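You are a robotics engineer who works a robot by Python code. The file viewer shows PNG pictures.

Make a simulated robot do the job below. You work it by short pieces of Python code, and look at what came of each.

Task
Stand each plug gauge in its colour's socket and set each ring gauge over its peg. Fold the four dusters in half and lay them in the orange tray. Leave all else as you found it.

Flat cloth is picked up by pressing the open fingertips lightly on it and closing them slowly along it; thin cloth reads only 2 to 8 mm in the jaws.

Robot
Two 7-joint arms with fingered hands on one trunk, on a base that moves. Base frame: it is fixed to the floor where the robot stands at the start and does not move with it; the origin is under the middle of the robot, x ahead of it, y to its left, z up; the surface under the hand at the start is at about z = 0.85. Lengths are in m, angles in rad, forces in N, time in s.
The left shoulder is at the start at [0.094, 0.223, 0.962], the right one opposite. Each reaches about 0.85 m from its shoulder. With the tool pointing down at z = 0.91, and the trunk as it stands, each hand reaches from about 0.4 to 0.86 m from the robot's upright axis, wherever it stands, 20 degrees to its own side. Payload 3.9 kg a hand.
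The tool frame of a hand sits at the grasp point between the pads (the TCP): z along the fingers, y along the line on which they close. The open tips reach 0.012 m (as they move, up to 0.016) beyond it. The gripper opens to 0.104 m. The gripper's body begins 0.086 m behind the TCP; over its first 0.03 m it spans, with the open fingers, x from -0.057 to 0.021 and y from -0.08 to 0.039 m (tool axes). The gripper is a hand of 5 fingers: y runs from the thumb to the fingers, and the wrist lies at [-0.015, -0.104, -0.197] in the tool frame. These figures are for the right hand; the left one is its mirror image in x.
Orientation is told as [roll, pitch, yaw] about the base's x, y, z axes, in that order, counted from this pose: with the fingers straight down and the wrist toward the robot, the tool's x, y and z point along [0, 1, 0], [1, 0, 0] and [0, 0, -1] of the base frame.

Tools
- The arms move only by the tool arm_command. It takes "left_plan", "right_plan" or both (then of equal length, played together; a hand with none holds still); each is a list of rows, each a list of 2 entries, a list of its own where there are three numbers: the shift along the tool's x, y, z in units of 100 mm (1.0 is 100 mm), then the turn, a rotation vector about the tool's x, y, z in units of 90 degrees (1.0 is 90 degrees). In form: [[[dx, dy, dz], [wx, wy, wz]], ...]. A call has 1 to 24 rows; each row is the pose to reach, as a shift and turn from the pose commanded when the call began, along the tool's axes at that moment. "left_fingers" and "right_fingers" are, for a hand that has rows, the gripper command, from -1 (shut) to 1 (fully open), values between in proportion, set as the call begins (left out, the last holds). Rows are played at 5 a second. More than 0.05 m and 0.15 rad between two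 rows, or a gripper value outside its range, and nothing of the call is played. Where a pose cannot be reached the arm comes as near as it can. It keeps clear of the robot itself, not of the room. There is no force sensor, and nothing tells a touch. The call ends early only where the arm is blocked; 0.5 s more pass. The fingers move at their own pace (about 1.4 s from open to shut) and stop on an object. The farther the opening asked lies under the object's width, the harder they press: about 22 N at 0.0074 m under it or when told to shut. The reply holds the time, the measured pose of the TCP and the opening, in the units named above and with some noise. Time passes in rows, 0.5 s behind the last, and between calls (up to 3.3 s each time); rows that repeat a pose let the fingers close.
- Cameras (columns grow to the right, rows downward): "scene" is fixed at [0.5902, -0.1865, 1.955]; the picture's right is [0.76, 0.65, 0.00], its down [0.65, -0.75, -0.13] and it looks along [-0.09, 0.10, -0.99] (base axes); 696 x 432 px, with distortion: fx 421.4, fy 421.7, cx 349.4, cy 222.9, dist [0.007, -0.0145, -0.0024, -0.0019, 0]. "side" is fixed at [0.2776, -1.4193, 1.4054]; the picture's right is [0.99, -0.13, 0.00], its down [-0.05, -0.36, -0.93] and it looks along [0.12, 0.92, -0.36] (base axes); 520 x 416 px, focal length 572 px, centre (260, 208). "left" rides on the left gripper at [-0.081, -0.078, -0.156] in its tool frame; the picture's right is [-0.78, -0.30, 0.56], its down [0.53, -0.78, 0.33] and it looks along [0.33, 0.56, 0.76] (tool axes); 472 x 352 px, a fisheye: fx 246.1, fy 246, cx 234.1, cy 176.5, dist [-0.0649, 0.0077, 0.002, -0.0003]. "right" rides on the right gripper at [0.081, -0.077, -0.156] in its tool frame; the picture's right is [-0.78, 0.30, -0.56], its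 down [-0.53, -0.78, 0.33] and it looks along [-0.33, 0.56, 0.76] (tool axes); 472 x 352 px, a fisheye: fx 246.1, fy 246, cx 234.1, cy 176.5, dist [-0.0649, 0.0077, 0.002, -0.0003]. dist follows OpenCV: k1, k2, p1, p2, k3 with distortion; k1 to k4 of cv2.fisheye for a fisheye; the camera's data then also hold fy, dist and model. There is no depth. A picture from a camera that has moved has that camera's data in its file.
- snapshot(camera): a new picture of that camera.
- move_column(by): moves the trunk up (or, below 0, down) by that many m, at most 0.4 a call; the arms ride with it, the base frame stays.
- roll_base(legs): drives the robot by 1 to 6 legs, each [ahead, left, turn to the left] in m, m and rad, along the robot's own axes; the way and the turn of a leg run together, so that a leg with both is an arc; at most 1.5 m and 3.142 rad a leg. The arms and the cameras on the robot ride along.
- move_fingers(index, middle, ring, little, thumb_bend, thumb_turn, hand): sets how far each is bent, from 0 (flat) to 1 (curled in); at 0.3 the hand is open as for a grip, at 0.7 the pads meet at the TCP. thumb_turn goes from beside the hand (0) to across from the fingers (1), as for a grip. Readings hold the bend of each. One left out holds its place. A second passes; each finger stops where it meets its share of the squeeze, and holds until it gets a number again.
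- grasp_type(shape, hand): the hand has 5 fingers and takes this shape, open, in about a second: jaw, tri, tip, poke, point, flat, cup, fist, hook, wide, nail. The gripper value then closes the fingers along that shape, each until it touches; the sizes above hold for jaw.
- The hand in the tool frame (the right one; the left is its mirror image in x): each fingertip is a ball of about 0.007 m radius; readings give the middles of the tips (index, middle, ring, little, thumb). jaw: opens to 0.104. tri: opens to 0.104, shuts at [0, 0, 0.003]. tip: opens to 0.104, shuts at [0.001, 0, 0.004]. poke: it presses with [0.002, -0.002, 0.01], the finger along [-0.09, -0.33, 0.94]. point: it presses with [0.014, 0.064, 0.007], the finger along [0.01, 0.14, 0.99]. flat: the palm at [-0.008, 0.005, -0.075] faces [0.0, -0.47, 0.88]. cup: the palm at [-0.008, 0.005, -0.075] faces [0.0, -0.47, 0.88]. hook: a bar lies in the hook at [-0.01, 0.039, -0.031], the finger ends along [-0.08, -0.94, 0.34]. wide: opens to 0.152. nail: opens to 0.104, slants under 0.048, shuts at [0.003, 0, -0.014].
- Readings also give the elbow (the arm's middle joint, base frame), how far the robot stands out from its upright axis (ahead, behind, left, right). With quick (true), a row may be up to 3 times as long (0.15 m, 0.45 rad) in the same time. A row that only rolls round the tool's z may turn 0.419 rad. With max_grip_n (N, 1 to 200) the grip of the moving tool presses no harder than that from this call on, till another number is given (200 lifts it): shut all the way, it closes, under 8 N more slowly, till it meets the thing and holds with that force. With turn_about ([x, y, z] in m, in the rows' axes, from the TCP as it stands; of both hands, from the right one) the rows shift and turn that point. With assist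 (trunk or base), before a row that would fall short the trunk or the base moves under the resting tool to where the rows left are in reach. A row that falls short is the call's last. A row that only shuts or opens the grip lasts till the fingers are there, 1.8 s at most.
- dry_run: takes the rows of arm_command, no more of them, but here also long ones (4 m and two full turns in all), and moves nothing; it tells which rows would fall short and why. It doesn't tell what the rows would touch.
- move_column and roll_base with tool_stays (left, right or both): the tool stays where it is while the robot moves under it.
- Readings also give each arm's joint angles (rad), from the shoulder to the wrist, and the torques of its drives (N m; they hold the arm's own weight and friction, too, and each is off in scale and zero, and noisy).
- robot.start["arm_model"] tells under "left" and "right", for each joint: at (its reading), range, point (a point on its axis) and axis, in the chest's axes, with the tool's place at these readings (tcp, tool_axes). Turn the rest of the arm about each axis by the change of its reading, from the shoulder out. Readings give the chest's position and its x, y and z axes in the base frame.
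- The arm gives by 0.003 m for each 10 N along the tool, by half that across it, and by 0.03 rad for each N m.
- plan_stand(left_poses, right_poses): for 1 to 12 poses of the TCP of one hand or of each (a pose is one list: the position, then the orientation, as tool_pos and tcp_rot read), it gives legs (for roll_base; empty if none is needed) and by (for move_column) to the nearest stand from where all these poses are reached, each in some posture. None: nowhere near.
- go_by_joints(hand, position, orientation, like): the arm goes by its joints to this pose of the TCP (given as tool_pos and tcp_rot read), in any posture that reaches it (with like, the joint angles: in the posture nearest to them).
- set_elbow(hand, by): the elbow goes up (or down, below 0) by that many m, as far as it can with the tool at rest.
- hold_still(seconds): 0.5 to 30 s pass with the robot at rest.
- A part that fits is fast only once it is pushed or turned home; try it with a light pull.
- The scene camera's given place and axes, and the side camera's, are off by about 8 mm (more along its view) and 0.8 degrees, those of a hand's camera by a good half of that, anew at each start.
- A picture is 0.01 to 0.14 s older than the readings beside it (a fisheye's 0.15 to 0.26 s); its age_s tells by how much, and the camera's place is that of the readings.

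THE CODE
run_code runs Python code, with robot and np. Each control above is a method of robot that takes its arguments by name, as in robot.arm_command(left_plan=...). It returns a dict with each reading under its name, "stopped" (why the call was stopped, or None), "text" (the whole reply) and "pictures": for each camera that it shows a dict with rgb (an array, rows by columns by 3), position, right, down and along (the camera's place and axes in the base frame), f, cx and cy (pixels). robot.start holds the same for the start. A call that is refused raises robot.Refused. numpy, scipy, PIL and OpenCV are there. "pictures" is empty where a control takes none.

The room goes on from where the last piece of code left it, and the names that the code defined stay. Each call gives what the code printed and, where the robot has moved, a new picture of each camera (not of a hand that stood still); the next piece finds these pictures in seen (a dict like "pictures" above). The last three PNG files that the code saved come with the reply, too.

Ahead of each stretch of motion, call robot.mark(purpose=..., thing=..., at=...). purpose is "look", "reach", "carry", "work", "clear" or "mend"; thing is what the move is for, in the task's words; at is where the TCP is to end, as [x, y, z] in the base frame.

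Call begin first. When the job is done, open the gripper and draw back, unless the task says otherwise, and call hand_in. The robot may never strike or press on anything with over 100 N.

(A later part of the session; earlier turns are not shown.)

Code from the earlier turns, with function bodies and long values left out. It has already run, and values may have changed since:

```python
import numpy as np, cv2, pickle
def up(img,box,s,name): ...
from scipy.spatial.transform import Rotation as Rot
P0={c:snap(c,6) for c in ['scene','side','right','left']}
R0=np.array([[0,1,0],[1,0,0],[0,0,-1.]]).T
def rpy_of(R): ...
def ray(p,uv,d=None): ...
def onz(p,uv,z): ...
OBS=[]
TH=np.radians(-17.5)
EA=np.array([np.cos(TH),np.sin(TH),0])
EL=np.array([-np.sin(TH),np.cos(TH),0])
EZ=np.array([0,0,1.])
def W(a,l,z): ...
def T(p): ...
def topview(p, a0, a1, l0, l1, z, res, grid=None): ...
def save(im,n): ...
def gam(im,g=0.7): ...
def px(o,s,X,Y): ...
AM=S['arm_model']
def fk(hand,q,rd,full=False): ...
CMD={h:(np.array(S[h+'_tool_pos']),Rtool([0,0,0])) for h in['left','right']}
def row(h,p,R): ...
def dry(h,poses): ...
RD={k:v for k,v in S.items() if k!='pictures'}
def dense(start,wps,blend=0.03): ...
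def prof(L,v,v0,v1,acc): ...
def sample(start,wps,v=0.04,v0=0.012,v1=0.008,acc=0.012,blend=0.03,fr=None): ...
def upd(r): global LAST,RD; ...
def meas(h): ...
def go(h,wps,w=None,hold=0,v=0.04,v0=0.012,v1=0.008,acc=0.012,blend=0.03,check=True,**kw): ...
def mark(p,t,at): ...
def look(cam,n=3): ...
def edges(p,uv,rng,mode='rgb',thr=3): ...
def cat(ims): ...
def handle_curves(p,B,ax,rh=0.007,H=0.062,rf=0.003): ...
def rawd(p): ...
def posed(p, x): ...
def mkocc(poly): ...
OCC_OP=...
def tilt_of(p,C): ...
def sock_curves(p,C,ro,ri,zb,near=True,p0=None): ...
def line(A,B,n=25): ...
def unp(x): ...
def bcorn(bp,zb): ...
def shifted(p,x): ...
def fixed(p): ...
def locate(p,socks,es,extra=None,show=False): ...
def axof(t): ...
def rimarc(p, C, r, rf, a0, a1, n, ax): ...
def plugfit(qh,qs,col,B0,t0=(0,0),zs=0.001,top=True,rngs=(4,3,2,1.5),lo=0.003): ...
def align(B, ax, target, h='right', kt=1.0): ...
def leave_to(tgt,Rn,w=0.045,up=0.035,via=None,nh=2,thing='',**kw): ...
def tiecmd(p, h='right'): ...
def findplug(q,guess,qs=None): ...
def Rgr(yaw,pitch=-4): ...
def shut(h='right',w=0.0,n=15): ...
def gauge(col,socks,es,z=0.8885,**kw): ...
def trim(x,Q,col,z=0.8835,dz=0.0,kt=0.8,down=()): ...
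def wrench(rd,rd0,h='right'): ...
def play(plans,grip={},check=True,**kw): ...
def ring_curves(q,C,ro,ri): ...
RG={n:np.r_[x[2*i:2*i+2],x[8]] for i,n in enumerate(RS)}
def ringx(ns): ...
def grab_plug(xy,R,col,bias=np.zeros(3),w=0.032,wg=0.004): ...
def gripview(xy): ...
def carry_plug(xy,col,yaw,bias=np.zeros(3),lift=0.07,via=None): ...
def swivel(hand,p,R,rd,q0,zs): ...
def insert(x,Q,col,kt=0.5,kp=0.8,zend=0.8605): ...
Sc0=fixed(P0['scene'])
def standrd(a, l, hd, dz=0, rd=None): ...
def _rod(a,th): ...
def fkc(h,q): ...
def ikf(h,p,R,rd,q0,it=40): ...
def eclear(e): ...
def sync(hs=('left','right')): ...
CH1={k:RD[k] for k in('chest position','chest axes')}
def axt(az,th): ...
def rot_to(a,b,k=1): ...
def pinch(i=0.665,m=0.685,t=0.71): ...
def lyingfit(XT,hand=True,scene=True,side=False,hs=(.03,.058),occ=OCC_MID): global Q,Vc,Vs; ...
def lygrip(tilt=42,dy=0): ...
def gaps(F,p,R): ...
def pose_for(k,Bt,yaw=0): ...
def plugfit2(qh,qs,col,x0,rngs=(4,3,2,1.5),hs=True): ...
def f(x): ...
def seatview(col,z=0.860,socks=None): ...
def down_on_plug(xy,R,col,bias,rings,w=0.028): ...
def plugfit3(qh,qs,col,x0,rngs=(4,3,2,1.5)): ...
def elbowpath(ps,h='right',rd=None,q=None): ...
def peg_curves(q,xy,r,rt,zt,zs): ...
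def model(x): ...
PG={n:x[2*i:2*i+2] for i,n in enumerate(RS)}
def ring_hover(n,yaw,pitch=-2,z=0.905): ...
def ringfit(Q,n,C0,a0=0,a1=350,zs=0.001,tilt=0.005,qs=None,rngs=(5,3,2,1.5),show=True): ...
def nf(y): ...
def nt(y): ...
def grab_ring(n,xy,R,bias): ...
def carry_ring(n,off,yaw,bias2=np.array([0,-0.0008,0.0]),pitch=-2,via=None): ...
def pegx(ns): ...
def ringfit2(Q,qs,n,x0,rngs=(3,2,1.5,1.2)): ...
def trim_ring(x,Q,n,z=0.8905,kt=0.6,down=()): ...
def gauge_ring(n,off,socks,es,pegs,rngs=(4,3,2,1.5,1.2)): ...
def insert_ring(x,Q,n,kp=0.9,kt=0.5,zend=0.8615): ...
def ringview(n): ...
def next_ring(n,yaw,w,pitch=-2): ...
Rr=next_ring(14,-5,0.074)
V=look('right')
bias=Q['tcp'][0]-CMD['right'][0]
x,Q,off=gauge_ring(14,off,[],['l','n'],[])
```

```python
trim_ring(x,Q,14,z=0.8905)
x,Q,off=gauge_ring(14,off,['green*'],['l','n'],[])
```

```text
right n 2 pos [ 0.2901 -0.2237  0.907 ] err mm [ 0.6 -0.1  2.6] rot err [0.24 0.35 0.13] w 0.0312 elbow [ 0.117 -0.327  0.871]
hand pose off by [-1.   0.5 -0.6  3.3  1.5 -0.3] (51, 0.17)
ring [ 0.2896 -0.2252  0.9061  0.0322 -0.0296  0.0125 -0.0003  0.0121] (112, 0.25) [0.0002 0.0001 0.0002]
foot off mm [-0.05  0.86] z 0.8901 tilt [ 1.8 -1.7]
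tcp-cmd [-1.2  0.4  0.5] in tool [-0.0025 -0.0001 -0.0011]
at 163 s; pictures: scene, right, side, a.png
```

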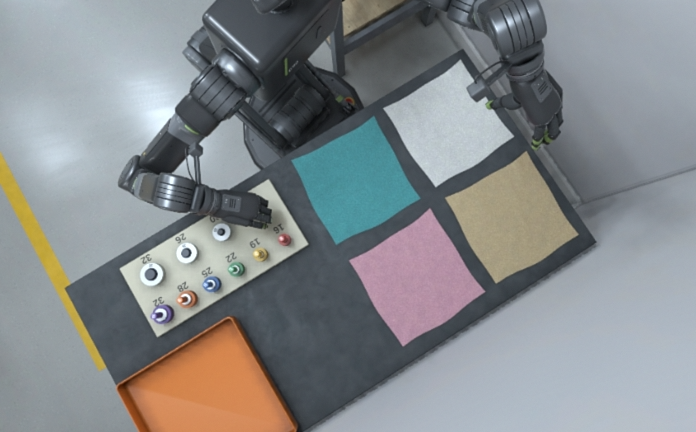

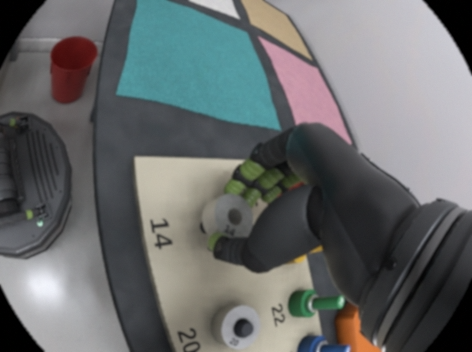

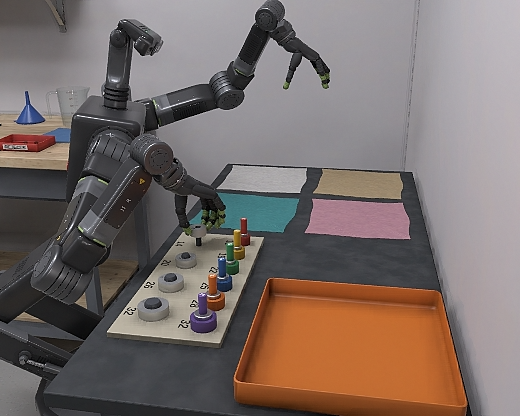

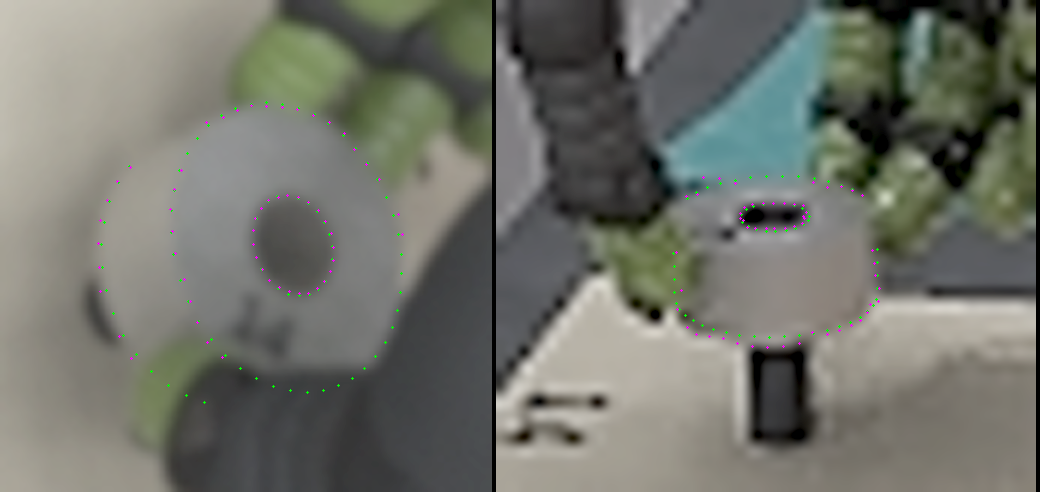

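```python
insert_ring(x,Q,14,kp=0.8,kt=0.4,zend=0.861)
```

```text
right n 9 pos [ 0.289  -0.2239  0.8796] err mm [-0.4  0.2  4.4] rot err [0.14 0.02 0.08] w 0.0309 elbow [ 0.096 -0.318  0.853]
[[0.006, 0.0216, 0.0042], [-0.0105, 0.0212, 0.0047], [0.0015, -0.0241, 0.0033]]
at 165 s; pictures: scene, right, side, a.png
```

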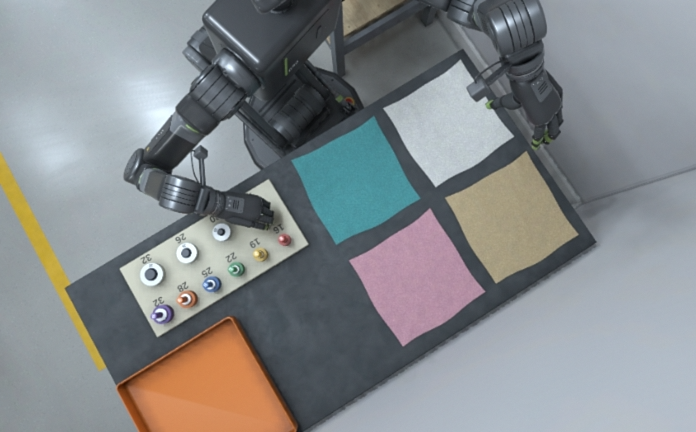

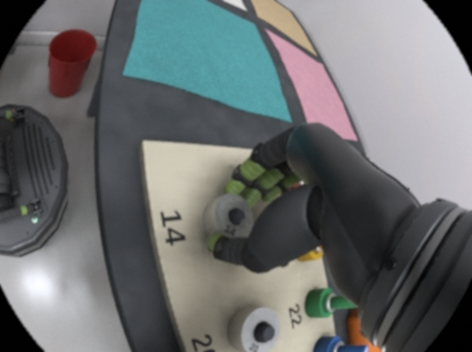

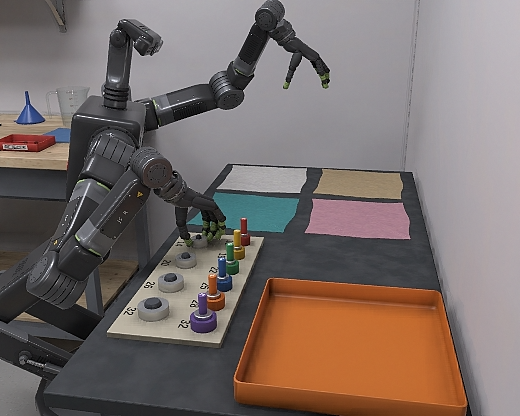

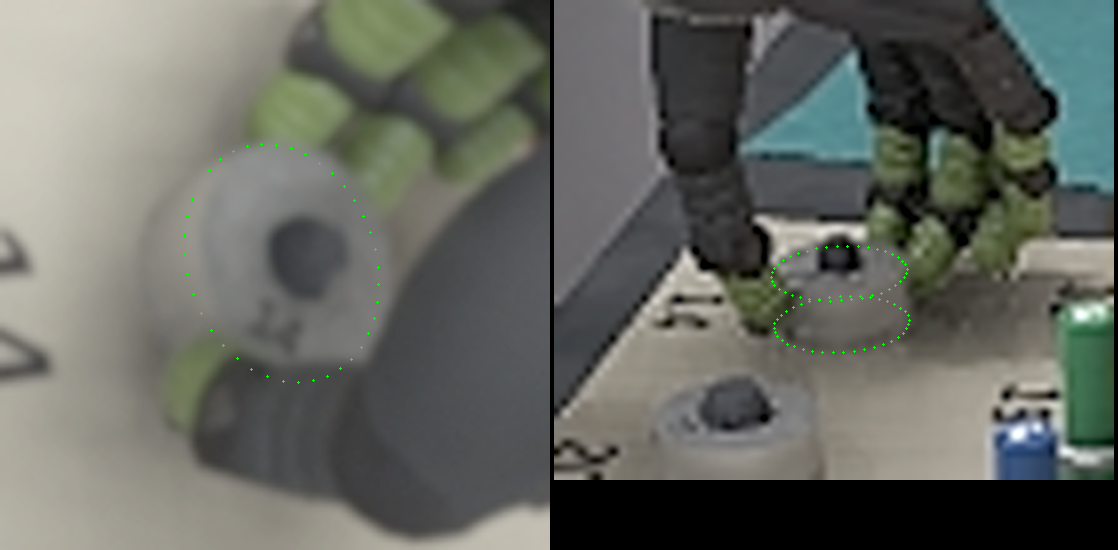

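```python
Vc=fixed(look('scene',6));Vs=fixed(look('side',6))
DC={}
for c in['teal','pink','white','tan']:
    DC[c]={}
    for k in['nr','nl','fl','fr']:
        o=[o for o in OBS if o[1]=='c_%s_%s'%(c,k) and o[0] is P0['scene']][0];DC[c][k]=T(onz(Sc0,o[2],0.851)[0])[:2]
    print(c,{k:v.round(3).tolist() for k,v in DC[c].items()})
def tri(obs):
    A=np.zeros((3,3));b=np.zeros(3)
    for p,uv in obs:
        t,v=ray(p,uv);v=v[0];M=np.eye(3)-np.outer(v,v);A+=M;b+=M@t
    return np.linalg.solve(A,b)
print('tray nl',T(tri([(Vc,px((110,170),6,722,880)),(Vs,px((90,150),3,537,385))])))
print('tray nr',T(tri([(Vc,px((110,160),4,29,908)),(Vs,px((90,150),3,433,690))])))
for uv in[(1050,424),(1129,768)]: print('tray far',T(onz(Vs,px((90,150),3,*uv),0.885)[0]))
V=look('right');Qb=tiecmd(V)
print('bucket foot',[T(onz(Qb,uv,0)[0]).round(2) for uv in[(50,88),(64,97),(78,88)]],'base rim',[T(onz(Qb,uv,0.17)[0]).round(2) for uv in[(20,104),(52,125),(69,180),(58,230),(22,255)]])
save(topview(Vc,0.2,0.92,-0.7,0.62,0.851,0.001,0.05),'a.png')
up(gam(Qb['rgb'],.6),(0,0,160,300),4,'b.png')
```

```text
teal {'nr': [0.269, 0.017], 'nl': [0.281, 0.268], 'fl': [0.534, 0.251], 'fr': [0.522, 0.002]}
pink {'nr': [0.573, 0.009], 'nl': [0.568, 0.259], 'fl': [0.821, 0.261], 'fr': [0.827, 0.011]}
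white {'nr': [0.276, 0.299], 'nl': [0.27, 0.551], 'fl': [0.524, 0.551], 'fr': [0.531, 0.302]}
tan {'nr': [0.565, 0.307], 'nl': [0.574, 0.557], 'fl': [0.827, 0.545], 'fr': [0.819, 0.296]}
tray nl [ 0.5376 -0.3103  0.887 ]
tray nr [ 0.5396 -0.6241  0.8885]
tray far [ 0.8554 -0.3059  0.885 ]
tray far [ 0.8549 -0.6216  0.885 ]
bucket foot [array([0.1 , 0.67, 0.  ]), array([0.19, 0.62, 0.  ]), array([0.26, 0.68, 0.  ])] base rim [array([-0.01,  0.45,  0.17]), array([0.16, 0.36, 0.17]), array([0.24, 0.14, 0.17]), array([ 0.19, -0.03,  0.17]), array([ 0.03, -0.11,  0.17])]
at 165 s; pictures: a.png, b.png
```

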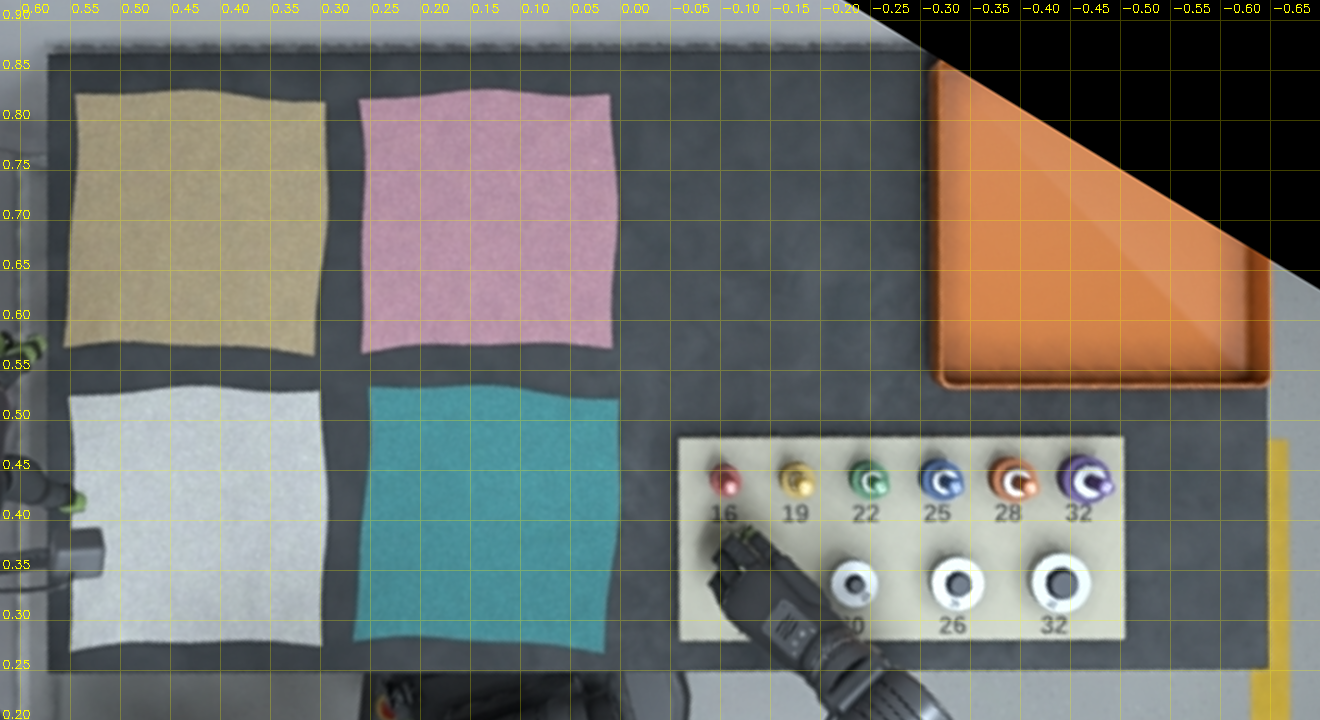

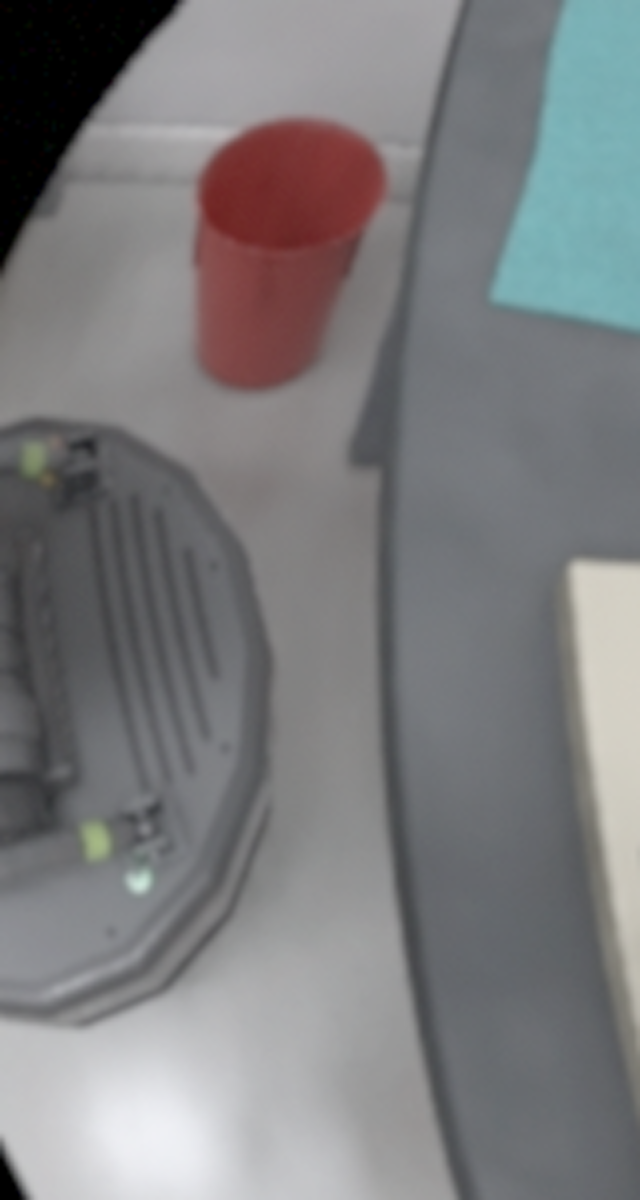

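```python
def Rh(h,phi=0,pitch=-2,yin=8,roll=8):
    s=1 if h=='right' else -1
    return (Rot.from_euler('z',np.degrees(TH)+phi,degrees=True)*Rot.from_euler('y',pitch,degrees=True)*Rot.from_euler('z',s*yin,degrees=True)*Rot.from_euler('x',s*roll,degrees=True)).as_matrix()@R0
def pair(a,l,z,phi=0,pitch=-2,d=0.095,**kw):
    c=W(a,l,z);e=np.cos(np.radians(phi))*EL-np.sin(np.radians(phi))*EA
    return {'right':(c-d*e,Rh('right',phi,pitch,**kw)),'left':(c+d*e,Rh('left',phi,pitch,**kw))}
def dmid(c):
    d=DC[c];C=np.mean(list(d.values()),0);v=(d['fl']+d['nl']-d['fr']-d['nr'])/2;return C[0],C[1],np.degrees(np.arctan2(-v[0],v[1]))
for c in DC: print(c,np.round(dmid(c),3))
QS=np.array([0.0,1.8,0.9,2.0,1.7,-1.3,0.7])
def mirror(q): return np.array([q[0],q[1],-q[2],q[3],-q[4],q[5],-q[6]])
# find the left arm's mirror signs
def rateq(P,rd,seeds=None):
    o=[]
    for h in('right','left'):
        best=None
        for sd_ in SEED[h]:
            q,e,m,j,pts=ikf(h,*P[h],rd,sd_,30)
            if best is None or (m-30*e)>best[0]: best=(m-30*e,q,e,m,j,pts)
        o.append(best[1:])
    return o
print(RD['left_joint angles'],np.array(AM['left']['axis'])[:2],np.array(AM['right']['axis'])[:2])
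SEED={'right':[QS],'left':[np.array(RD['left_joint angles'])]}
rd=standrd(-0.02,0.135,-17.5,rd=CH1);P=pair(0.55,0.135,0.9)
for sd_ in [np.array(RD['left_joint angles']),np.array([0,1.8,-.9,2,-1.7,-1.3,-.7]),np.array([0,1.8,-.9,2,1.7,1.3,-.7]),np.array([0,1.8,-.9,2,1.4,-1.3,.7]),np.array([1.5,1.2,.5,2,1.4,-1.3,.7])]:
    q,e,m,j,pts=ikf('left',*P['left'],rd,sd_,60);print(q.round(2),round(e,3),round(m,2),T(pts[3]))
q,e,m,j,pts=ikf('right',*P['right'],rd,QS,60);print('R',q.round(2),round(e,3),round(m,2),T(pts[3]))
```

```text
teal [ 0.401  0.134 -2.769]
pink [0.697 0.135 1.302]
white [0.4   0.426 1.455]
tan [ 0.696  0.426 -2.051]
[1.955, 0.154, -0.712, 1.183, 0.785, -2.009, 0.642] [[-0.0005 -1.      0.0016]
 [-0.547   0.0016  0.8371]] [[-0.0005 -1.      0.0016]
 [-0.8758 -0.0003 -0.4827]]
[ 1.69  0.68 -1.3   1.85  1.06 -1.34  1.07] 0.0 0.66 [0.3117 0.5492 1.0202]
[ 1.88  0.7  -1.55  1.85 -1.99  1.19 -1.99] 0.0 0.66 [0.3062 0.5544 1.0666]
[-0.39  2.57  0.18  1.94  2.62  0.08  0.59] 0.194 0.0 [0.2135 0.5343 1.2536]
[ 1.69  0.68 -1.3   1.85  1.06 -1.34  1.07] 0.0 0.66 [0.3117 0.5491 1.02  ]
[ 1.69  0.68 -1.29  1.85  1.06 -1.34  1.07] 0.0 0.66 [0.3118 0.5488 1.0188]
R [-0.82  2.54  1.01  1.85  1.34 -0.82  1.29] 0.0 0.03 [ 0.2858 -0.2596  1.1741]
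at 165 s; pictures: none, as the robot has not moved
```

```python
rd=standrd(-0.02,0.135,-17.5,rd=CH1);P=pair(0.55,0.135,0.9)
for sd_ in [np.array([1.69,.68,1.3,1.85,2.08,-1.34,1.0]),np.array([1.69,.68,1.3,1.85,-1.06,1.34,-1.07]),np.array([1.69,.68,-1.3,1.85,1.06,-1.34,1.07])]:
    q,e,m,j,pts=ikf('right',*P['right'],rd,sd_,60);print(q.round(2),round(e,3),round(m,2),T(pts[3]))
SEED={'right':[np.array([1.69,.68,-1.3,1.85,1.06,-1.34,1.07])],'left':[np.array([1.69,.68,-1.3,1.85,1.06,-1.34,1.07])]}
def chest_at(by):
    th=np.radians(max(11.06-by*104,0));return {'chest position':np.array([0.0275-0.47*min(by,.106),0,1.0408+1.1*by]),'chest axes':np.array([[np.cos(th),0,-np.sin(th)],[0,1,0],[np.sin(th),0,np.cos(th)]])}
def rep(P,rd): return ' '.join('%s e%.3f m%.2f j%d c%.2f'%(h,o[1],o[2],o[3],eclear(o[4][3])) for h,o in zip('RL',rateq(P,rd)))
for by in(0,0.08):
    ch=chest_at(by);print('by',by)
    for name,st,ps in [('teal',(-.02,.05,-10),[(.401,.134,.862,-2.8)]),('teal',(-.02,.135,-17.5),[(.401,.134,.862,-2.8)]),('pink',(0,.0,-8),[(.697,.135,.862,1.3)]),('white',(-.01,.2,5),[(.4,.426,.862,1.5)]),('tan',(0,.2,0),[(.696,.426,.862,-2)]),('tray',(0,-.3,-30),[(.8,-.466,1.0,0),(.6,-.466,.88,0,-25)]),('tray',(0,-.4,-22),[(.8,-.466,1.0,0),(.6,-.466,.88,0,-25)])]:
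        for p_ in ps: print(name,st,p_[0],rep(pair(*p_),standrd(*st,rd=ch)))
```

```text
[ 1.59  0.66 -1.17  1.85  1.01 -1.41  1.02] 0.0 0.59 [ 0.3129 -0.2721  0.9959]
[ 1.87  0.7  -1.53  1.85 -2.    1.2  -2.  ] 0.0 0.66 [ 0.3055 -0.2839  1.063 ]
[ 1.7   0.68 -1.32  1.85  1.07 -1.33  1.07] 0.0 0.66 [ 0.3104 -0.2792  1.0231]
by 0
teal (-0.02, 0.05, -10) 0.401 R e0.000 m0.10 j4 c0.19 L e0.000 m0.20 j4 c0.15
teal (-0.02, 0.135, -17.5) 0.401 R e0.000 m0.08 j4 c0.16 L e0.000 m0.12 j4 c0.15
pink (0, 0.0, -8) 0.697 R e0.000 m0.78 j6 c0.14 L e0.000 m0.79 j2 c0.13
white (-0.01, 0.2, 5) 0.4 R e0.000 m0.24 j4 c0.22 L e0.000 m0.45 j4 c0.30
tan (0, 0.2, 0) 0.696 R e0.000 m0.70 j6 c0.14 L e0.000 m0.45 j4 c0.15
tray (0, -0.3, -30) 0.8 R e0.083 m0.40 j4 c0.22 L e0.014 m0.24 j4 c0.24
tray (0, -0.3, -30) 0.6 R e0.000 m0.72 j4 c0.20 L e0.000 m0.50 j6 c0.10
tray (0, -0.4, -22) 0.8 R e0.045 m0.40 j4 c0.23 L e0.021 m0.33 j4 c0.23
tray (0, -0.4, -22) 0.6 R e0.000 m0.55 j4 c0.25 L e0.000 m0.51 j4 c0.09
by 0.08
teal (-0.02, 0.05, -10) 0.401 R e0.000 m0.25 j4 c0.18 L e0.000 m0.36 j4 c0.21
teal (-0.02, 0.135, -17.5) 0.401 R e0.000 m0.24 j4 c0.17 L e0.000 m0.28 j4 c0.17
pink (0, 0.0, -8) 0.697 R e0.000 m0.67 j2 c0.19 L e0.000 m0.63 j2 c0.19
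white (-0.01, 0.2, 5) 0.4 R e0.000 m0.34 j6 c0.19 L e0.000 m0.62 j4 c0.32
tan (0, 0.2, 0) 0.696 R e0.000 m0.65 j2 c0.19 L e0.043 m0.40 j4 c0.20
tray (0, -0.3, -30) 0.8 R e0.111 m0.40 j4 c0.26 L e0.043 m0.40 j4 c0.28
tray (0, -0.3, -30) 0.6 R e0.000 m0.95 j4 c0.22 L e0.000 m0.71 j6 c0.12
tray (0, -0.4, -22) 0.8 R e0.071 m0.40 j4 c0.27 L e0.048 m0.40 j4 c0.27
tray (0, -0.4, -22) 0.6 R e0.000 m0.76 j4 c0.25 L e0.000 m0.71 j4 c0.12
at 165 s; pictures: none, as the robot has not moved
```

```python
p,R=CMD['right'];t=W(0.44,0.0,1.01);Rn=Rgr(5,-4)
print(elbowpath(sample((p,R),[(p+.07*EZ,R),(t,Rn)]))[0])
mark('clear','ring gauge 14',t)
leave_to(t,Rn,w=0.058,up=0.075,nh=2)
print(RD['right_joint angles'])
def basepose():
    x,y,h=RD['robot x, y, heading'];return np.r_[T(np.array([x,y,0]))[:2],np.degrees(h)]
def roll_to(a,l,hd,**kw):
    x,y,h=RD['robot x, y, heading'];d=W(a,l,0)[:2]-[x,y];dh=np.radians(hd)-h
    # an arc: the chord lies at half the turn
    c,s=np.cos(h+dh/2),np.sin(h+dh/2);k=1 if abs(dh)<1e-4 else (dh/2)/np.sin(dh/2)
    leg=[float(k*(c*d[0]+s*d[1])),float(k*(-s*d[0]+c*d[1])),float(dh)]
    r=robot.roll_base(legs=[leg],**kw);upd(r);print('leg',np.round(leg,3),r['stopped'],'now',basepose().round(3),'t',RD['clock']);sync()
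mark('reach','teal duster',W(0.401,0.04,0.86))
roll_to(-0.03,0.11,-17.5)
print(T(meas('right')[0]),T(meas('left')[0]),RD['right_joint angles'])
```

```text
elbow clear 0.115 err 0.000 margin 0.06
right n 12 pos [ 0.4211 -0.1318  1.0124] err mm [1.5 0.5 2.4] rot err [0.15 0.23 0.23] w 0.0591 elbow [ 0.249 -0.329  1.106]
[-0.298, 1.78, 1.131, 2.337, 1.606, -1.415, 0.887]
leg [-0.018 -0.039 -0.305] None now [ -0.031   0.109 -17.934] t 171.1
[ 0.3616 -0.174   1.0125] [0.5704 0.1929 1.1461] [-0.297, 1.775, 1.131, 2.339, 1.606, -1.414, 0.885]
at 171 s; pictures: scene, right, left, side
```

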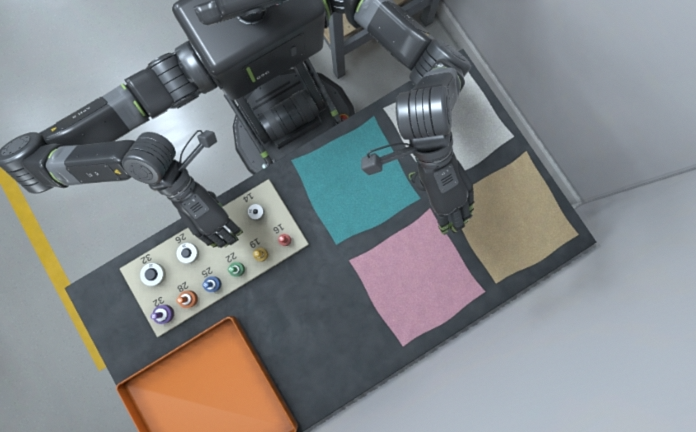

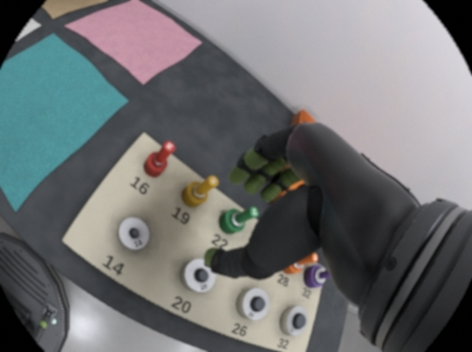

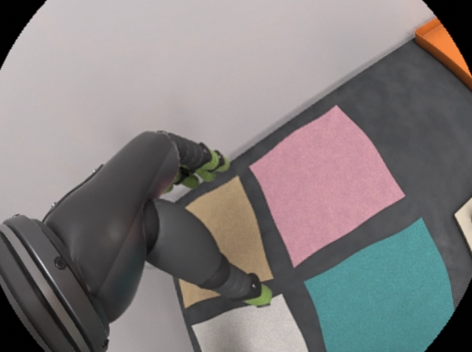

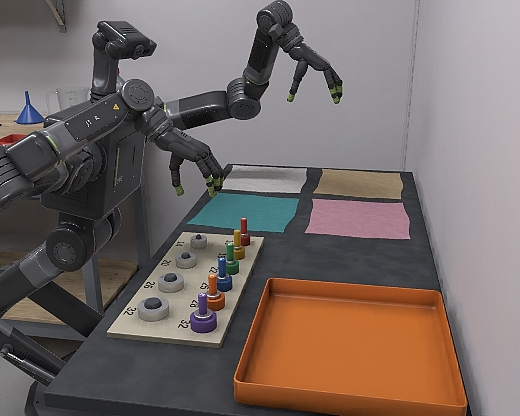

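```python
def boxd(P,lo,hi): return np.linalg.norm(np.maximum(np.maximum(lo-P,P-hi),0),axis=-1)
BOXES={'table':((.25,-.63,.80),(.87,.57,.85)),'board':((.285,-.5,.85),(.485,-.055,.888)),'plugs':((.434,-.465,.85),(.455,-.093,.923)),'wall':((.873,-2,0),(1.5,2,3)),'lwall':((-2,1.0,0),(2,2,3)),'bench':((-1.5,.39,.6),(-.19,1,1.02))}
TM=np.array([EA,EL,EZ])
def armclear(h,pts,p,R):
    s=1 if h=='right' else -1
    C=[(pts[1]+f*(pts[3]-pts[1]),r) for f,r in((.4,.055),(.7,.055),(1,.07))]+[(pts[3]+f*(pts[5]-pts[3]),r) for f,r in((.25,.055),(.5,.045),(.75,.045),(1,.058))]
    C+=[(p+R@np.array([s*x,y,z]),r) for x,y,z,r in((.085,-.085,-.165,.03),(-.015,-.075,-.15,.04),(-.01,-.05,-.09,.03),(-.02,.0,-.09,.04))]
    P=np.array([c[0] for c in C])@TM.T;rr=np.array([c[1] for c in C]);best=(9,'',0)
    for k,(lo,hi) in BOXES.items():
        d=boxd(P,np.array(lo),np.array(hi))-rr
        if d.min()<best[0]: best=(round(d.min(),3),k,int(d.argmin()))
    return best
def pathclear(h,ps,rd=None,q=None):
    rd=rd or RD;q=np.array(RD[h+'_joint angles']) if q is None else q;best=(9,);em=0;mm=9
    for p,R in ps:
        q,e,m,j,pts=ikf(h,p,R,rd,q,20);best=min(best,armclear(h,pts,p,R));em=max(em,e);mm=min(mm,m)
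    return best,round(em,3),round(mm,2),q
def Rh(h,phi=0,pitch=-1,yin=9,roll=4):
    s=1 if h=='right' else -1
    return (Rot.from_euler('z',np.degrees(TH)+phi,degrees=True)*Rot.from_euler('y',pitch,degrees=True)*Rot.from_euler('z',s*yin,degrees=True)*Rot.from_euler('x',s*roll,degrees=True)).as_matrix()@R0
def pair(a,l,z,phi=0,pitch=-1,d=0.097,**kw):
    c=W(a,l,z);e=np.cos(np.radians(phi))*EL-np.sin(np.radians(phi))*EA
    return {'right':(c-d*e,Rh('right',phi,pitch,**kw)),'left':(c+d*e,Rh('left',phi,pitch,**kw))}
a,l,phi=dmid('teal');P=pair(a+0.02,l-0.02,0.985,phi)
qT,e,m,j,pts=ikf('right',*P['right'],RD,SEED['right'][0],60);print(qT.round(2),e,T(pts[3]))
q0=np.array(RD['right_joint angles'])
for f in np.linspace(0,1,9):
    t,Rt,pts,_=fk('right',q0+f*(qT-q0),RD,True);print(T(t).round(3),T(pts[3]).round(3),armclear('right',pts,t,Rt))
for h in('right','left'):
    P2=pair(a,l,0.862,phi);print(h,pathclear(h,[pair(a,l,z,phi)[h] for z in(.98,.92,.862)],q=qT if h=='right' else None))
```

```text
[ 2.09  0.72 -1.4   2.17  1.36 -1.54  1.37] 1.8466023715275554e-16 [ 0.2748 -0.317   1.1202]
[ 0.359 -0.173  1.014] [ 0.077 -0.432  1.103] (np.float64(0.157), 'plugs', 10)
[ 0.36  -0.208  1.006] [ 0.05  -0.441  1.068] (np.float64(0.148), 'plugs', 10)
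[ 0.366 -0.216  0.991] [ 0.048 -0.443  1.025] (np.float64(0.128), 'plugs', 10)
[ 0.379 -0.197  0.977] [ 0.071 -0.437  0.986] (np.float64(0.103), 'plugs', 10)
[ 0.395 -0.154  0.971] [ 0.114 -0.425  0.964] (np.float64(0.085), 'plugs', 10)
[ 0.407 -0.098  0.974] [ 0.168 -0.406  0.966] (np.float64(0.071), 'board', 2)
[ 0.412 -0.042  0.98 ] [ 0.22  -0.381  0.996] (np.float64(0.056), 'board', 2)
[0.412 0.    0.983] [ 0.259 -0.351  1.049] (np.float64(0.093), 'board', 2)
[0.417 0.018 0.985] [ 0.275 -0.317  1.12 ] (np.float64(0.133), 'plugs', 10)
right ((np.float64(0.051), 'board', 10), np.float64(0.0), np.float64(0.18), array([ 1.8344,  0.6739, -1.5549,  2.3333,  0.992 , -1.5059,  1.5885]))
left ((np.float64(0.06), 'table', 10), np.float64(0.0), np.float64(0.15), array([ 1.6696,  0.9094, -1.376 ,  2.3599,  1.0084, -1.4249,  1.2763]))
at 171 s; pictures: none, as the robot has not moved
```

```python
mark('reach','teal duster, right end of its middle line',pair(a,l,0.862,phi)['right'][0])
r=robot.go_by_joints(hand='right',position=[float(v) for v in P['right'][0]],orientation=[float(v) for v in rpy_of(P['right'][1])],like=[float(v) for v in qT]);upd(r)
print(r['stopped'],RD['right_joint angles'],T(meas('right')[0]),RD['clock']);sync()
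def both(wps,w=None,v=0.04,v0=0.012,v1=0.008,acc=0.012,blend=0.03,hold0=0,hold1=0,minclear=0.015,dryonly=False,**kw):
    # wps: list of pair() dicts, or a dict of two lists
    Wp=wps if isinstance(wps,dict) else {h:[x[h] for x in wps] for h in('left','right')}
    L=max(dense(CMD[h],Wp[h],blend)[0][-1] for h in Wp);fr=prof(L,v,v0,v1,acc)
    plans={h:[CMD[h]]*hold0+sample(CMD[h],Wp[h],blend=blend,fr=fr) for h in Wp}
    for h in plans: plans[h]+=[plans[h][-1]]*hold1
    assert len(plans['left'])<=24,len(plans['left'])
    for h in plans:
        c=pathclear(h,plans[h]);print(h,'clear',c[0][0],c[0][1:],'ik err',c[1],'margin',c[2]);assert c[0][0]>minclear
    if dryonly:
        print(robot.dry_run(**{h+'_plan':[row(h,p,R) for p,R in ps] for h,ps in plans.items()})['text'][:400]);return
    return play(plans,{} if w is None else {'left':w,'right':w},**kw)
H=pair(a,l,0.882,phi)
both({'right':[H['right']],'left':[(H['left'][0]+0.07*EZ+0.02*EA+0.02*EL,H['left'][1]),H['left']]},dryonly=True)
```

```text
None [-0.298, 2.576, 0.895, 2.178, 1.653, -0.89, 1.412] [0.4159 0.0192 0.9846] 177.1
right clear 0.066 ('board', 10) ik err 0.0 margin 0.0
left clear 0.08 ('table', 10) ik err 0.0 margin 0.16
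every row is in reach
left fingertips at the last pose, as now bent (base frame): [[0.505, 0.065, 0.882], [0.514, 0.079, 0.88], [0.523, 0.094, 0.883], [0.528, 0.11, 0.9], [0.406, 0.128, 0.88]]
right fingertips at the last pose, as now bent (base frame): [[0.426, -0.084, 0.88], [0.424, -0.101, 0.879], [0.421, -0.117, 0.881], [0.419, -0.134, 0.893], [0.354, -0.076, 0.879]]
at 177 s; pictures: scene, right, side
```

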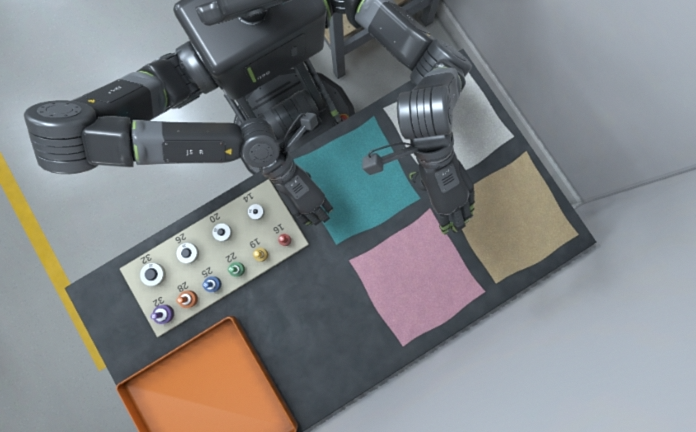

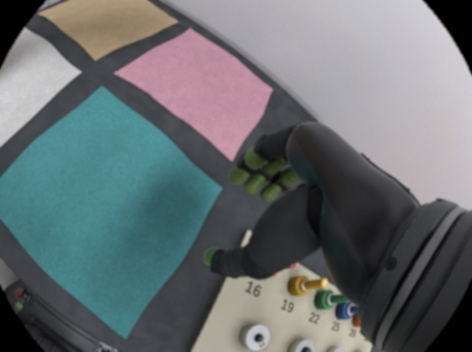

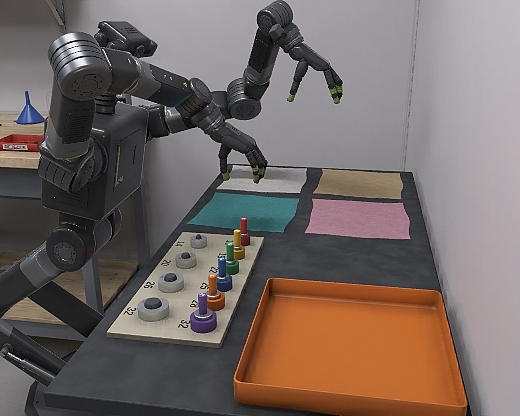

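```python
print([ln for ln in RD['text'].split('\n') if not ln.startswith(('left_','right_'))])
SEED['right']=[np.array([-0.5,2.3,1.0,1.8,1.6,-1.0,1.0])]
for name,sts,p_ in [('pink',[(0,0,-8),(0,.1,-8),(0,.135,-17.5),(0,.1,0)],(.697,.135,.862,1.3)),('white',[(-.01,.2,5),(-.01,.22,15),(-.03,.22,25)],(.4,.426,.862,1.5)),('tan',[(0,.2,0),(0,.22,10),(0,.22,18)],(.696,.426,.862,-2)),('tray',[(0,-.3,-30),(0,-.4,-22),(0,-.42,-17.5)],(.79,-.466,1.0,0,-20)),('tray',[(0,-.3,-30),(0,-.4,-22),(0,-.42,-17.5)],(.6,-.466,.88,0,-22))]:
    for st in sts: print(name,st,rep(pair(*p_),standrd(*st,rd=CH1)))
```

```text
['clock: 177.1', 'trunk travel left (down, up): [-0.16, 0.232]', 'robot x, y, heading: [0.003, 0.1136, -0.313]', 'stands out: [0.679, 0.429, 0.337, 0.462]', 'chest position: [0.0288, 0.1043, 1.0392]', 'chest axes: [[0.9342, -0.2997, -0.1934], [0.3055, 0.9522, 0.0005], [0.184, -0.0595, 0.9811]]']
pink (0, 0, -8) R e0.143 m0.00 j1 c0.23 L e0.000 m0.78 j2 c0.14
pink (0, 0.1, -8) R e0.012 m0.00 j2 c0.27 L e0.000 m0.60 j2 c0.14
pink (0, 0.135, -17.5) R e0.110 m0.00 j2 c0.23 L e0.000 m0.80 j6 c0.14
pink (0, 0.1, 0) R e0.000 m0.16 j2 c0.29 L e0.000 m0.34 j2 c0.15
white (-0.01, 0.2, 5) R e0.080 m0.00 j2 c0.28 L e0.000 m0.44 j4 c0.29
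white (-0.01, 0.22, 15) R e0.002 m0.00 j2 c0.34 L e0.000 m0.58 j4 c0.29
white (-0.03, 0.22, 25) R e0.012 m0.00 j4 c0.34 L e0.000 m0.75 j2 c0.29
tan (0, 0.2, 0) R e0.162 m0.00 j1 c0.23 L e0.000 m0.46 j4 c0.16
tan (0, 0.22, 10) R e0.000 m0.01 j2 c0.28 L e0.036 m0.29 j2 c0.16
tan (0, 0.22, 18) R e0.000 m0.20 j2 c0.30 L e0.073 m0.17 j2 c0.15
tray (0, -0.3, -30) R e0.261 m0.00 j2 c0.27 L e0.000 m0.63 j2 c0.19
tray (0, -0.4, -22) R e0.195 m0.00 j2 c0.31 L e0.000 m0.65 j2 c0.19
tray (0, -0.42, -17.5) R e0.136 m0.00 j2 c0.32 L e0.000 m0.55 j2 c0.20
tray (0, -0.3, -30) R e0.000 m0.11 j2 c0.32 L e0.000 m0.47 j6 c0.12
tray (0, -0.4, -22) R e0.000 m0.09 j2 c0.35 L e0.000 m0.54 j4 c0.11
tray (0, -0.42, -17.5) R e0.000 m0.15 j2 c0.36 L e0.000 m0.58 j4 c0.11
at 177 s; pictures: none, as the robot has not moved
```

```python
SN=np.array([1.69,.68,-1.3,1.85,1.06,-1.34,1.07]);SF=np.array([-0.5,2.3,1.0,1.8,1.6,-1.0,1.0]);SEED['right']=[SN]
a,l,phi=dmid('pink');q0=np.array(RD['right_joint angles'])
for aa,ll,z in[(a,l-0.03,0.97),(a,l,0.97)]:
    P=pair(aa,ll,z,phi,-4)
    print('flipped err',ikf('right',*P['right'],RD,SF,60)[1].round(3),dry('right',[P['right']]).split('\n')[0][:330])
P=pair(a,l-0.03,0.97,phi,-4)
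qT,e,m,j,pts=ikf('right',*P['right'],RD,SN,60);print(qT.round(2),e,T(pts[3]))
for f in np.linspace(0,1,9):
    t,Rt,pts,_=fk('right',q0+f*(qT-q0),RD,True);print(T(t).round(3),T(pts[3]).round(3),armclear('right',pts,t,Rt)[:2])
print(rep(pair(a,l,.862,phi),RD))
```

```text
flipped err 0.159 right hand would fall short: row 1 (row 1: joint 2 at its end (1 is at the shoulder); short by 0.117 m and 0.052 rad; another posture of the arm reaches the last pose; with assist the robot looks for a place from which the rows are in reach)
flipped err 0.193 right hand would fall short: row 1 (row 1: joint 2 at its end (1 is at the shoulder); short by 0.143 m and 0.052 rad; another posture of the arm reaches the last pose; with assist the robot looks for a place from which the rows are in reach)
[ 1.81  0.3  -1.18  0.98  1.11 -1.26  0.47] 4.163202688845613e-16 [ 0.3493 -0.1941  1.0551]
[0.414 0.018 0.987] [ 0.176 -0.276  1.278] (np.float64(0.135), 'plugs')
[ 0.483 -0.138  1.084] [ 0.097 -0.352  1.248] (np.float64(0.203), 'plugs')
[ 0.489 -0.296  1.115] [ 0.044 -0.407  1.178] (np.float64(0.225), 'plugs')
[ 0.488 -0.403  1.069] [ 0.034 -0.437  1.088] (np.float64(0.171), 'plugs')
[ 0.519 -0.425  0.984] [ 0.072 -0.438  1.004] (np.float64(0.082), 'plugs')
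[ 0.581 -0.361  0.914] [ 0.146 -0.411  0.951] (np.float64(0.048), 'plugs')
[ 0.645 -0.24   0.89 ] [ 0.234 -0.357  0.945] (np.float64(0.006), 'board')
[ 0.686 -0.105  0.913] [ 0.309 -0.282  0.984] (np.float64(0.026), 'board')
[0.699 0.008 0.97 ] [ 0.349 -0.194  1.055] (np.float64(0.087), 'plugs')
R e0.000 m0.65 j2 c0.14 L e0.000 m0.79 j2 c0.14
at 177 s; pictures: scene, side
```

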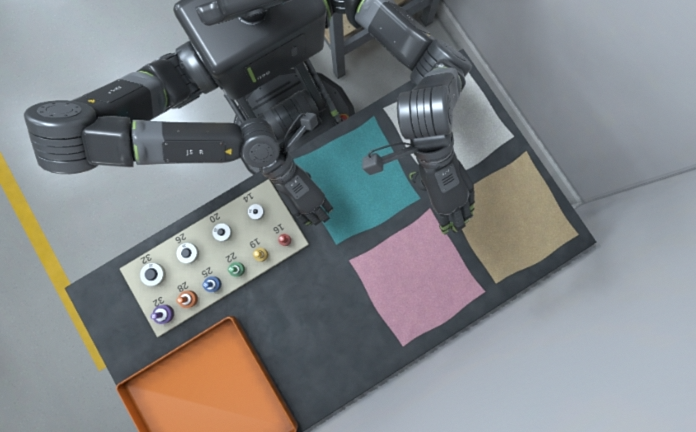

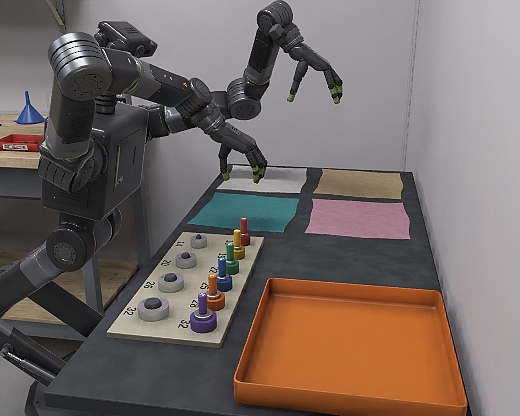

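```python
fin=pair(a,l,0.93,phi)['right'];res_=[]
for v1 in[(0.36,-0.25),(0.36,-0.36),(0.45,-0.40),(0.40,-0.48),(0.55,-0.45)]:
    for v2 in[None,(0.62,-0.35),(0.68,-0.25)]:
        for pt_,yw in[(-2,-17),(-25,-17),(-25,-40),(-45,-17)]:
            wps=[(W(*v1,0.985),Rgr(yw,pt_))]+([(W(*v2,0.985),Rgr(yw,pt_))] if v2 else [])+[fin]
            t=dry('right',wps);ok='every row is in reach' in t
            if ok: res_.append((v1,v2,pt_,yw))
print(len(res_));print(res_)
```

```text
5
[((0.45, -0.4), (0.62, -0.35), -45, -17), ((0.45, -0.4), (0.68, -0.25), -45, -17), ((0.4, -0.48), None, -45, -17), ((0.4, -0.48), (0.62, -0.35), -45, -17), ((0.4, -0.48), (0.68, -0.25), -45, -17)]
at 177 s; pictures: scene, side
```

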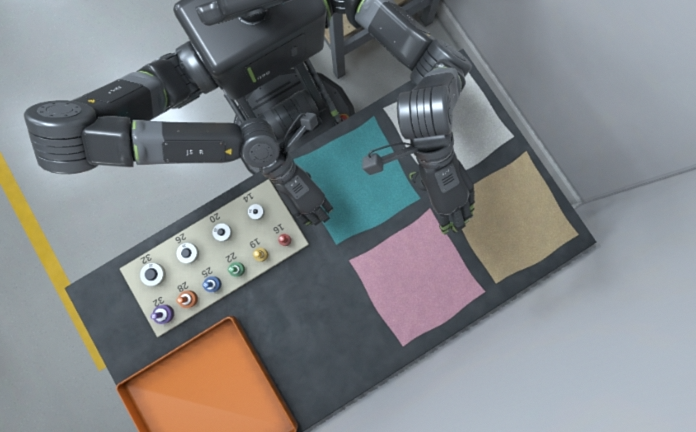

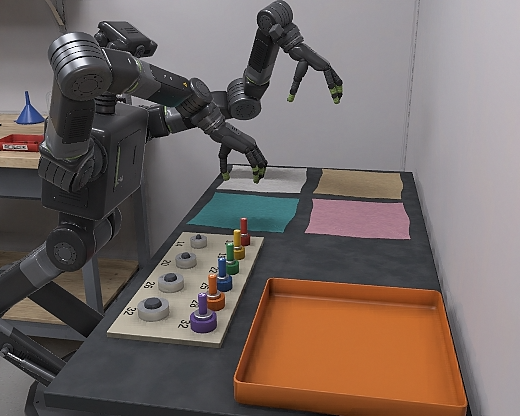

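```python
t=W(0.34,-0.28,0.985);Rn=Rgr(-8,-3)
print(pathclear('right',sample(CMD['right'],[(t,Rn)])))
mark('mend','right arm posture for the dusters',t)
go('right',[(t,Rn)])
print(RD['right_joint angles'])
q0=np.array(RD['right_joint angles'])
for tt in[(0.47,-0.2,0.99),(0.5,-0.12,0.99),(0.55,-0.1,1.0)]:
    Pt=(W(*tt),Rh('right',0,-3))
    o=swivel('right',*Pt,RD,SN,[1.05])[0];qT=o[2];print(tt,o)
    cl=[];zs=[]
    for f in np.linspace(0,1,13):
        t_,Rt,pts,_=fk('right',q0+f*(qT-q0),RD,True);cl.append(armclear('right',pts,t_,Rt)[0]);zs.append(T(t_))
    print(min(cl),np.array(zs)[::3].round(3).tolist())
```

```text
((np.float64(0.115), 'plugs', 10), np.float64(0.0), np.float64(0.11), array([ 0.0298,  1.3678,  0.8846,  2.2225,  1.5748, -1.6151,  0.368 ]))
right n 10 pos [ 0.2372 -0.3673  0.9856] err mm [-2.9  2.   0.6] rot err [ 0.06  0.01 -0.42] w 0.0591 elbow [ 0.036 -0.44   0.977]
[0.063, 1.363, 0.874, 2.234, 1.576, -1.639, 0.384]
(0.47, -0.2, 0.99) (array([ 0.15 , -0.419,  1.05 ]), np.float64(0.0), array([ 1.84,  1.25, -1.17,  1.96,  1.45, -1.38,  0.58]))
0.103 [[0.336, -0.279, 0.988], [0.373, -0.254, 0.98], [0.41, -0.225, 0.979], [0.442, -0.203, 0.982], [0.471, -0.202, 0.988]]
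(0.5, -0.12, 0.99) (array([ 0.223, -0.38 ,  1.05 ]), np.float64(0.0), array([ 1.81,  1.  , -1.14,  1.93,  1.32, -1.46,  0.76]))
0.069 [[0.336, -0.279, 0.988], [0.378, -0.253, 0.971], [0.424, -0.204, 0.967], [0.465, -0.152, 0.974], [0.5, -0.122, 0.988]]
(0.55, -0.1, 1.0) (array([ 0.263, -0.346,  1.05 ]), np.float64(0.0), array([ 1.8 ,  0.83, -1.11,  1.73,  1.26, -1.48,  0.7 ]))
0.037 [[0.336, -0.279, 0.988], [0.387, -0.262, 0.967], [0.448, -0.209, 0.96], [0.503, -0.141, 0.973], [0.549, -0.097, 1.001]]
at 180 s; pictures: scene, right, side
```

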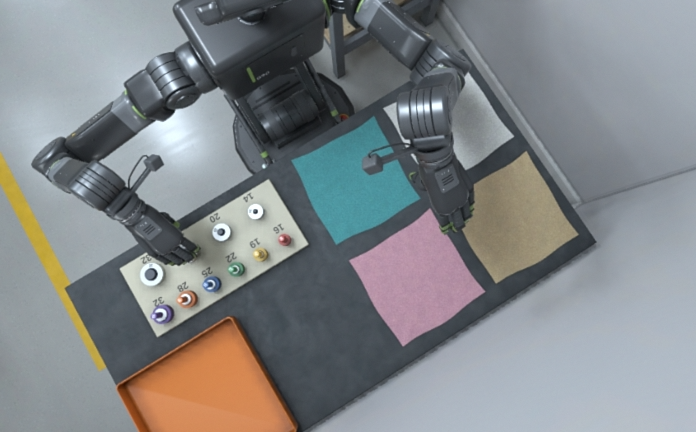

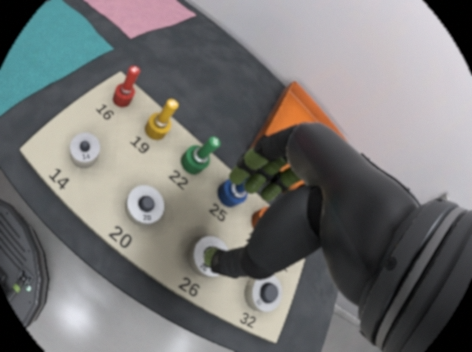

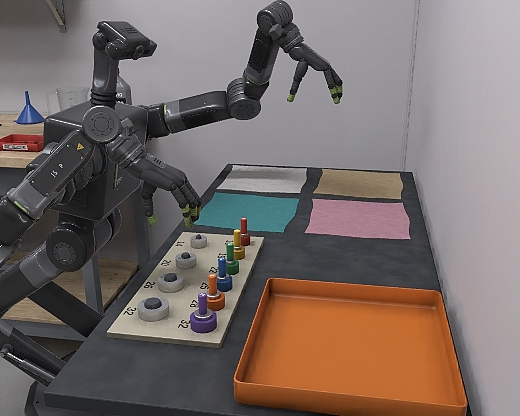

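```python
ps=fixed(look('scene',3));pd=fixed(look('side',3))
save(cv2.resize(ps['rgb'],None,fx=2,fy=2,interpolation=cv2.INTER_CUBIC),'a.png')
save(cv2.resize(pd['rgb'],None,fx=2,fy=2,interpolation=cv2.INTER_CUBIC),'b.png')
save(topview(ps,0.2,0.9,-0.68,0.62,0.851,0.0012,0.1),'c.png')
print(DC); print(RD['text'])
```

```text
{'teal': {'nr': array([0.2688, 0.0173]), 'nl': array([0.2808, 0.2675]), 'fl': array([0.534 , 0.2511]), 'fr': array([0.5219, 0.002 ])}, 'pink': {'nr': array([0.573 , 0.0091]), 'nl': array([0.5678, 0.2594]), 'fl': array([0.8207, 0.2612]), 'fr': array([0.8269, 0.0115])}, 'white': {'nr': array([0.2759, 0.299 ]), 'nl': array([0.2697, 0.551 ]), 'fl': array([0.5241, 0.5511]), 'fr': array([0.5306, 0.3021])}, 'tan': {'nr': array([0.5648, 0.307 ]), 'nl': array([0.5743, 0.5573]), 'fl': array([0.827 , 0.5449]), 'fr': array([0.8186, 0.296 ])}}
clock: 179.7
left_tool_pos: [0.6041, 0.0129, 1.145]
left_tcp_rot: [-0.001, 0.001, -0.31]
left_gripper_width: 0.1037
left_shape: jaw
left_bend: [0.3, 0.3, 0.3, 0.3, 0.3, 0.97]
left_fingertips: [[-0.0055, 0.0581, 0.0026], [0.0113, 0.0586, 0.0045], [0.0278, 0.0593, -0.0003], [0.0426, 0.0564, -0.0193], [-0.0001, -0.0594, 0.0014]]
left_joint angles: [1.957, 0.155, -0.71, 1.187, 0.787, -2.012, 0.644]
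left_joint torques: [20.16, 0.86, 3.42, 1.06, -0.21, 0.77, -0.26]
left_elbow: [0.4464, 0.247, 1.1094]
right_tool_pos: [0.2372, -0.3673, 0.9856]
right_tcp_rot: [0.001, -0.052, -0.147]
right_gripper_width: 0.0591
right_shape: jaw
right_bend: [0.48, 0.47, 0.47, 0.48, 0.47, 0.99]
right_fingertips: [[0.0062, 0.0359, 0.0048], [-0.0103, 0.0367, 0.0036], [-0.0265, 0.0362, 0.0017], [-0.0433, 0.0392, -0.0125], [0.0, -0.0362, 0.0034]]
right_joint angles: [0.063, 1.363, 0.874, 2.234, 1.576, -1.639, 0.384]
right_joint torques: [4.01, 13.39, 4.58, -1.32, -0.39, 0.75, 0.04]
right_elbow: [-0.0979, -0.4302, 0.9772]
right joints allow a turn about the tool's z of: [2.793, -3.316]
trunk travel left (down, up): [-0.159, 0.232]
robot x, y, heading: [0.003, 0.1136, -0.313]
stands out: [0.679, 0.429, 0.336, 0.619]
chest position: [0.0281, 0.1042, 1.0395]
chest axes: [[0.9344, -0.2995, -0.1928], [0.3055, 0.9522, 0.0017], [0.1831, -0.0605, 0.9812]]
at 180 s; pictures: a.png, b.png, c.png
```

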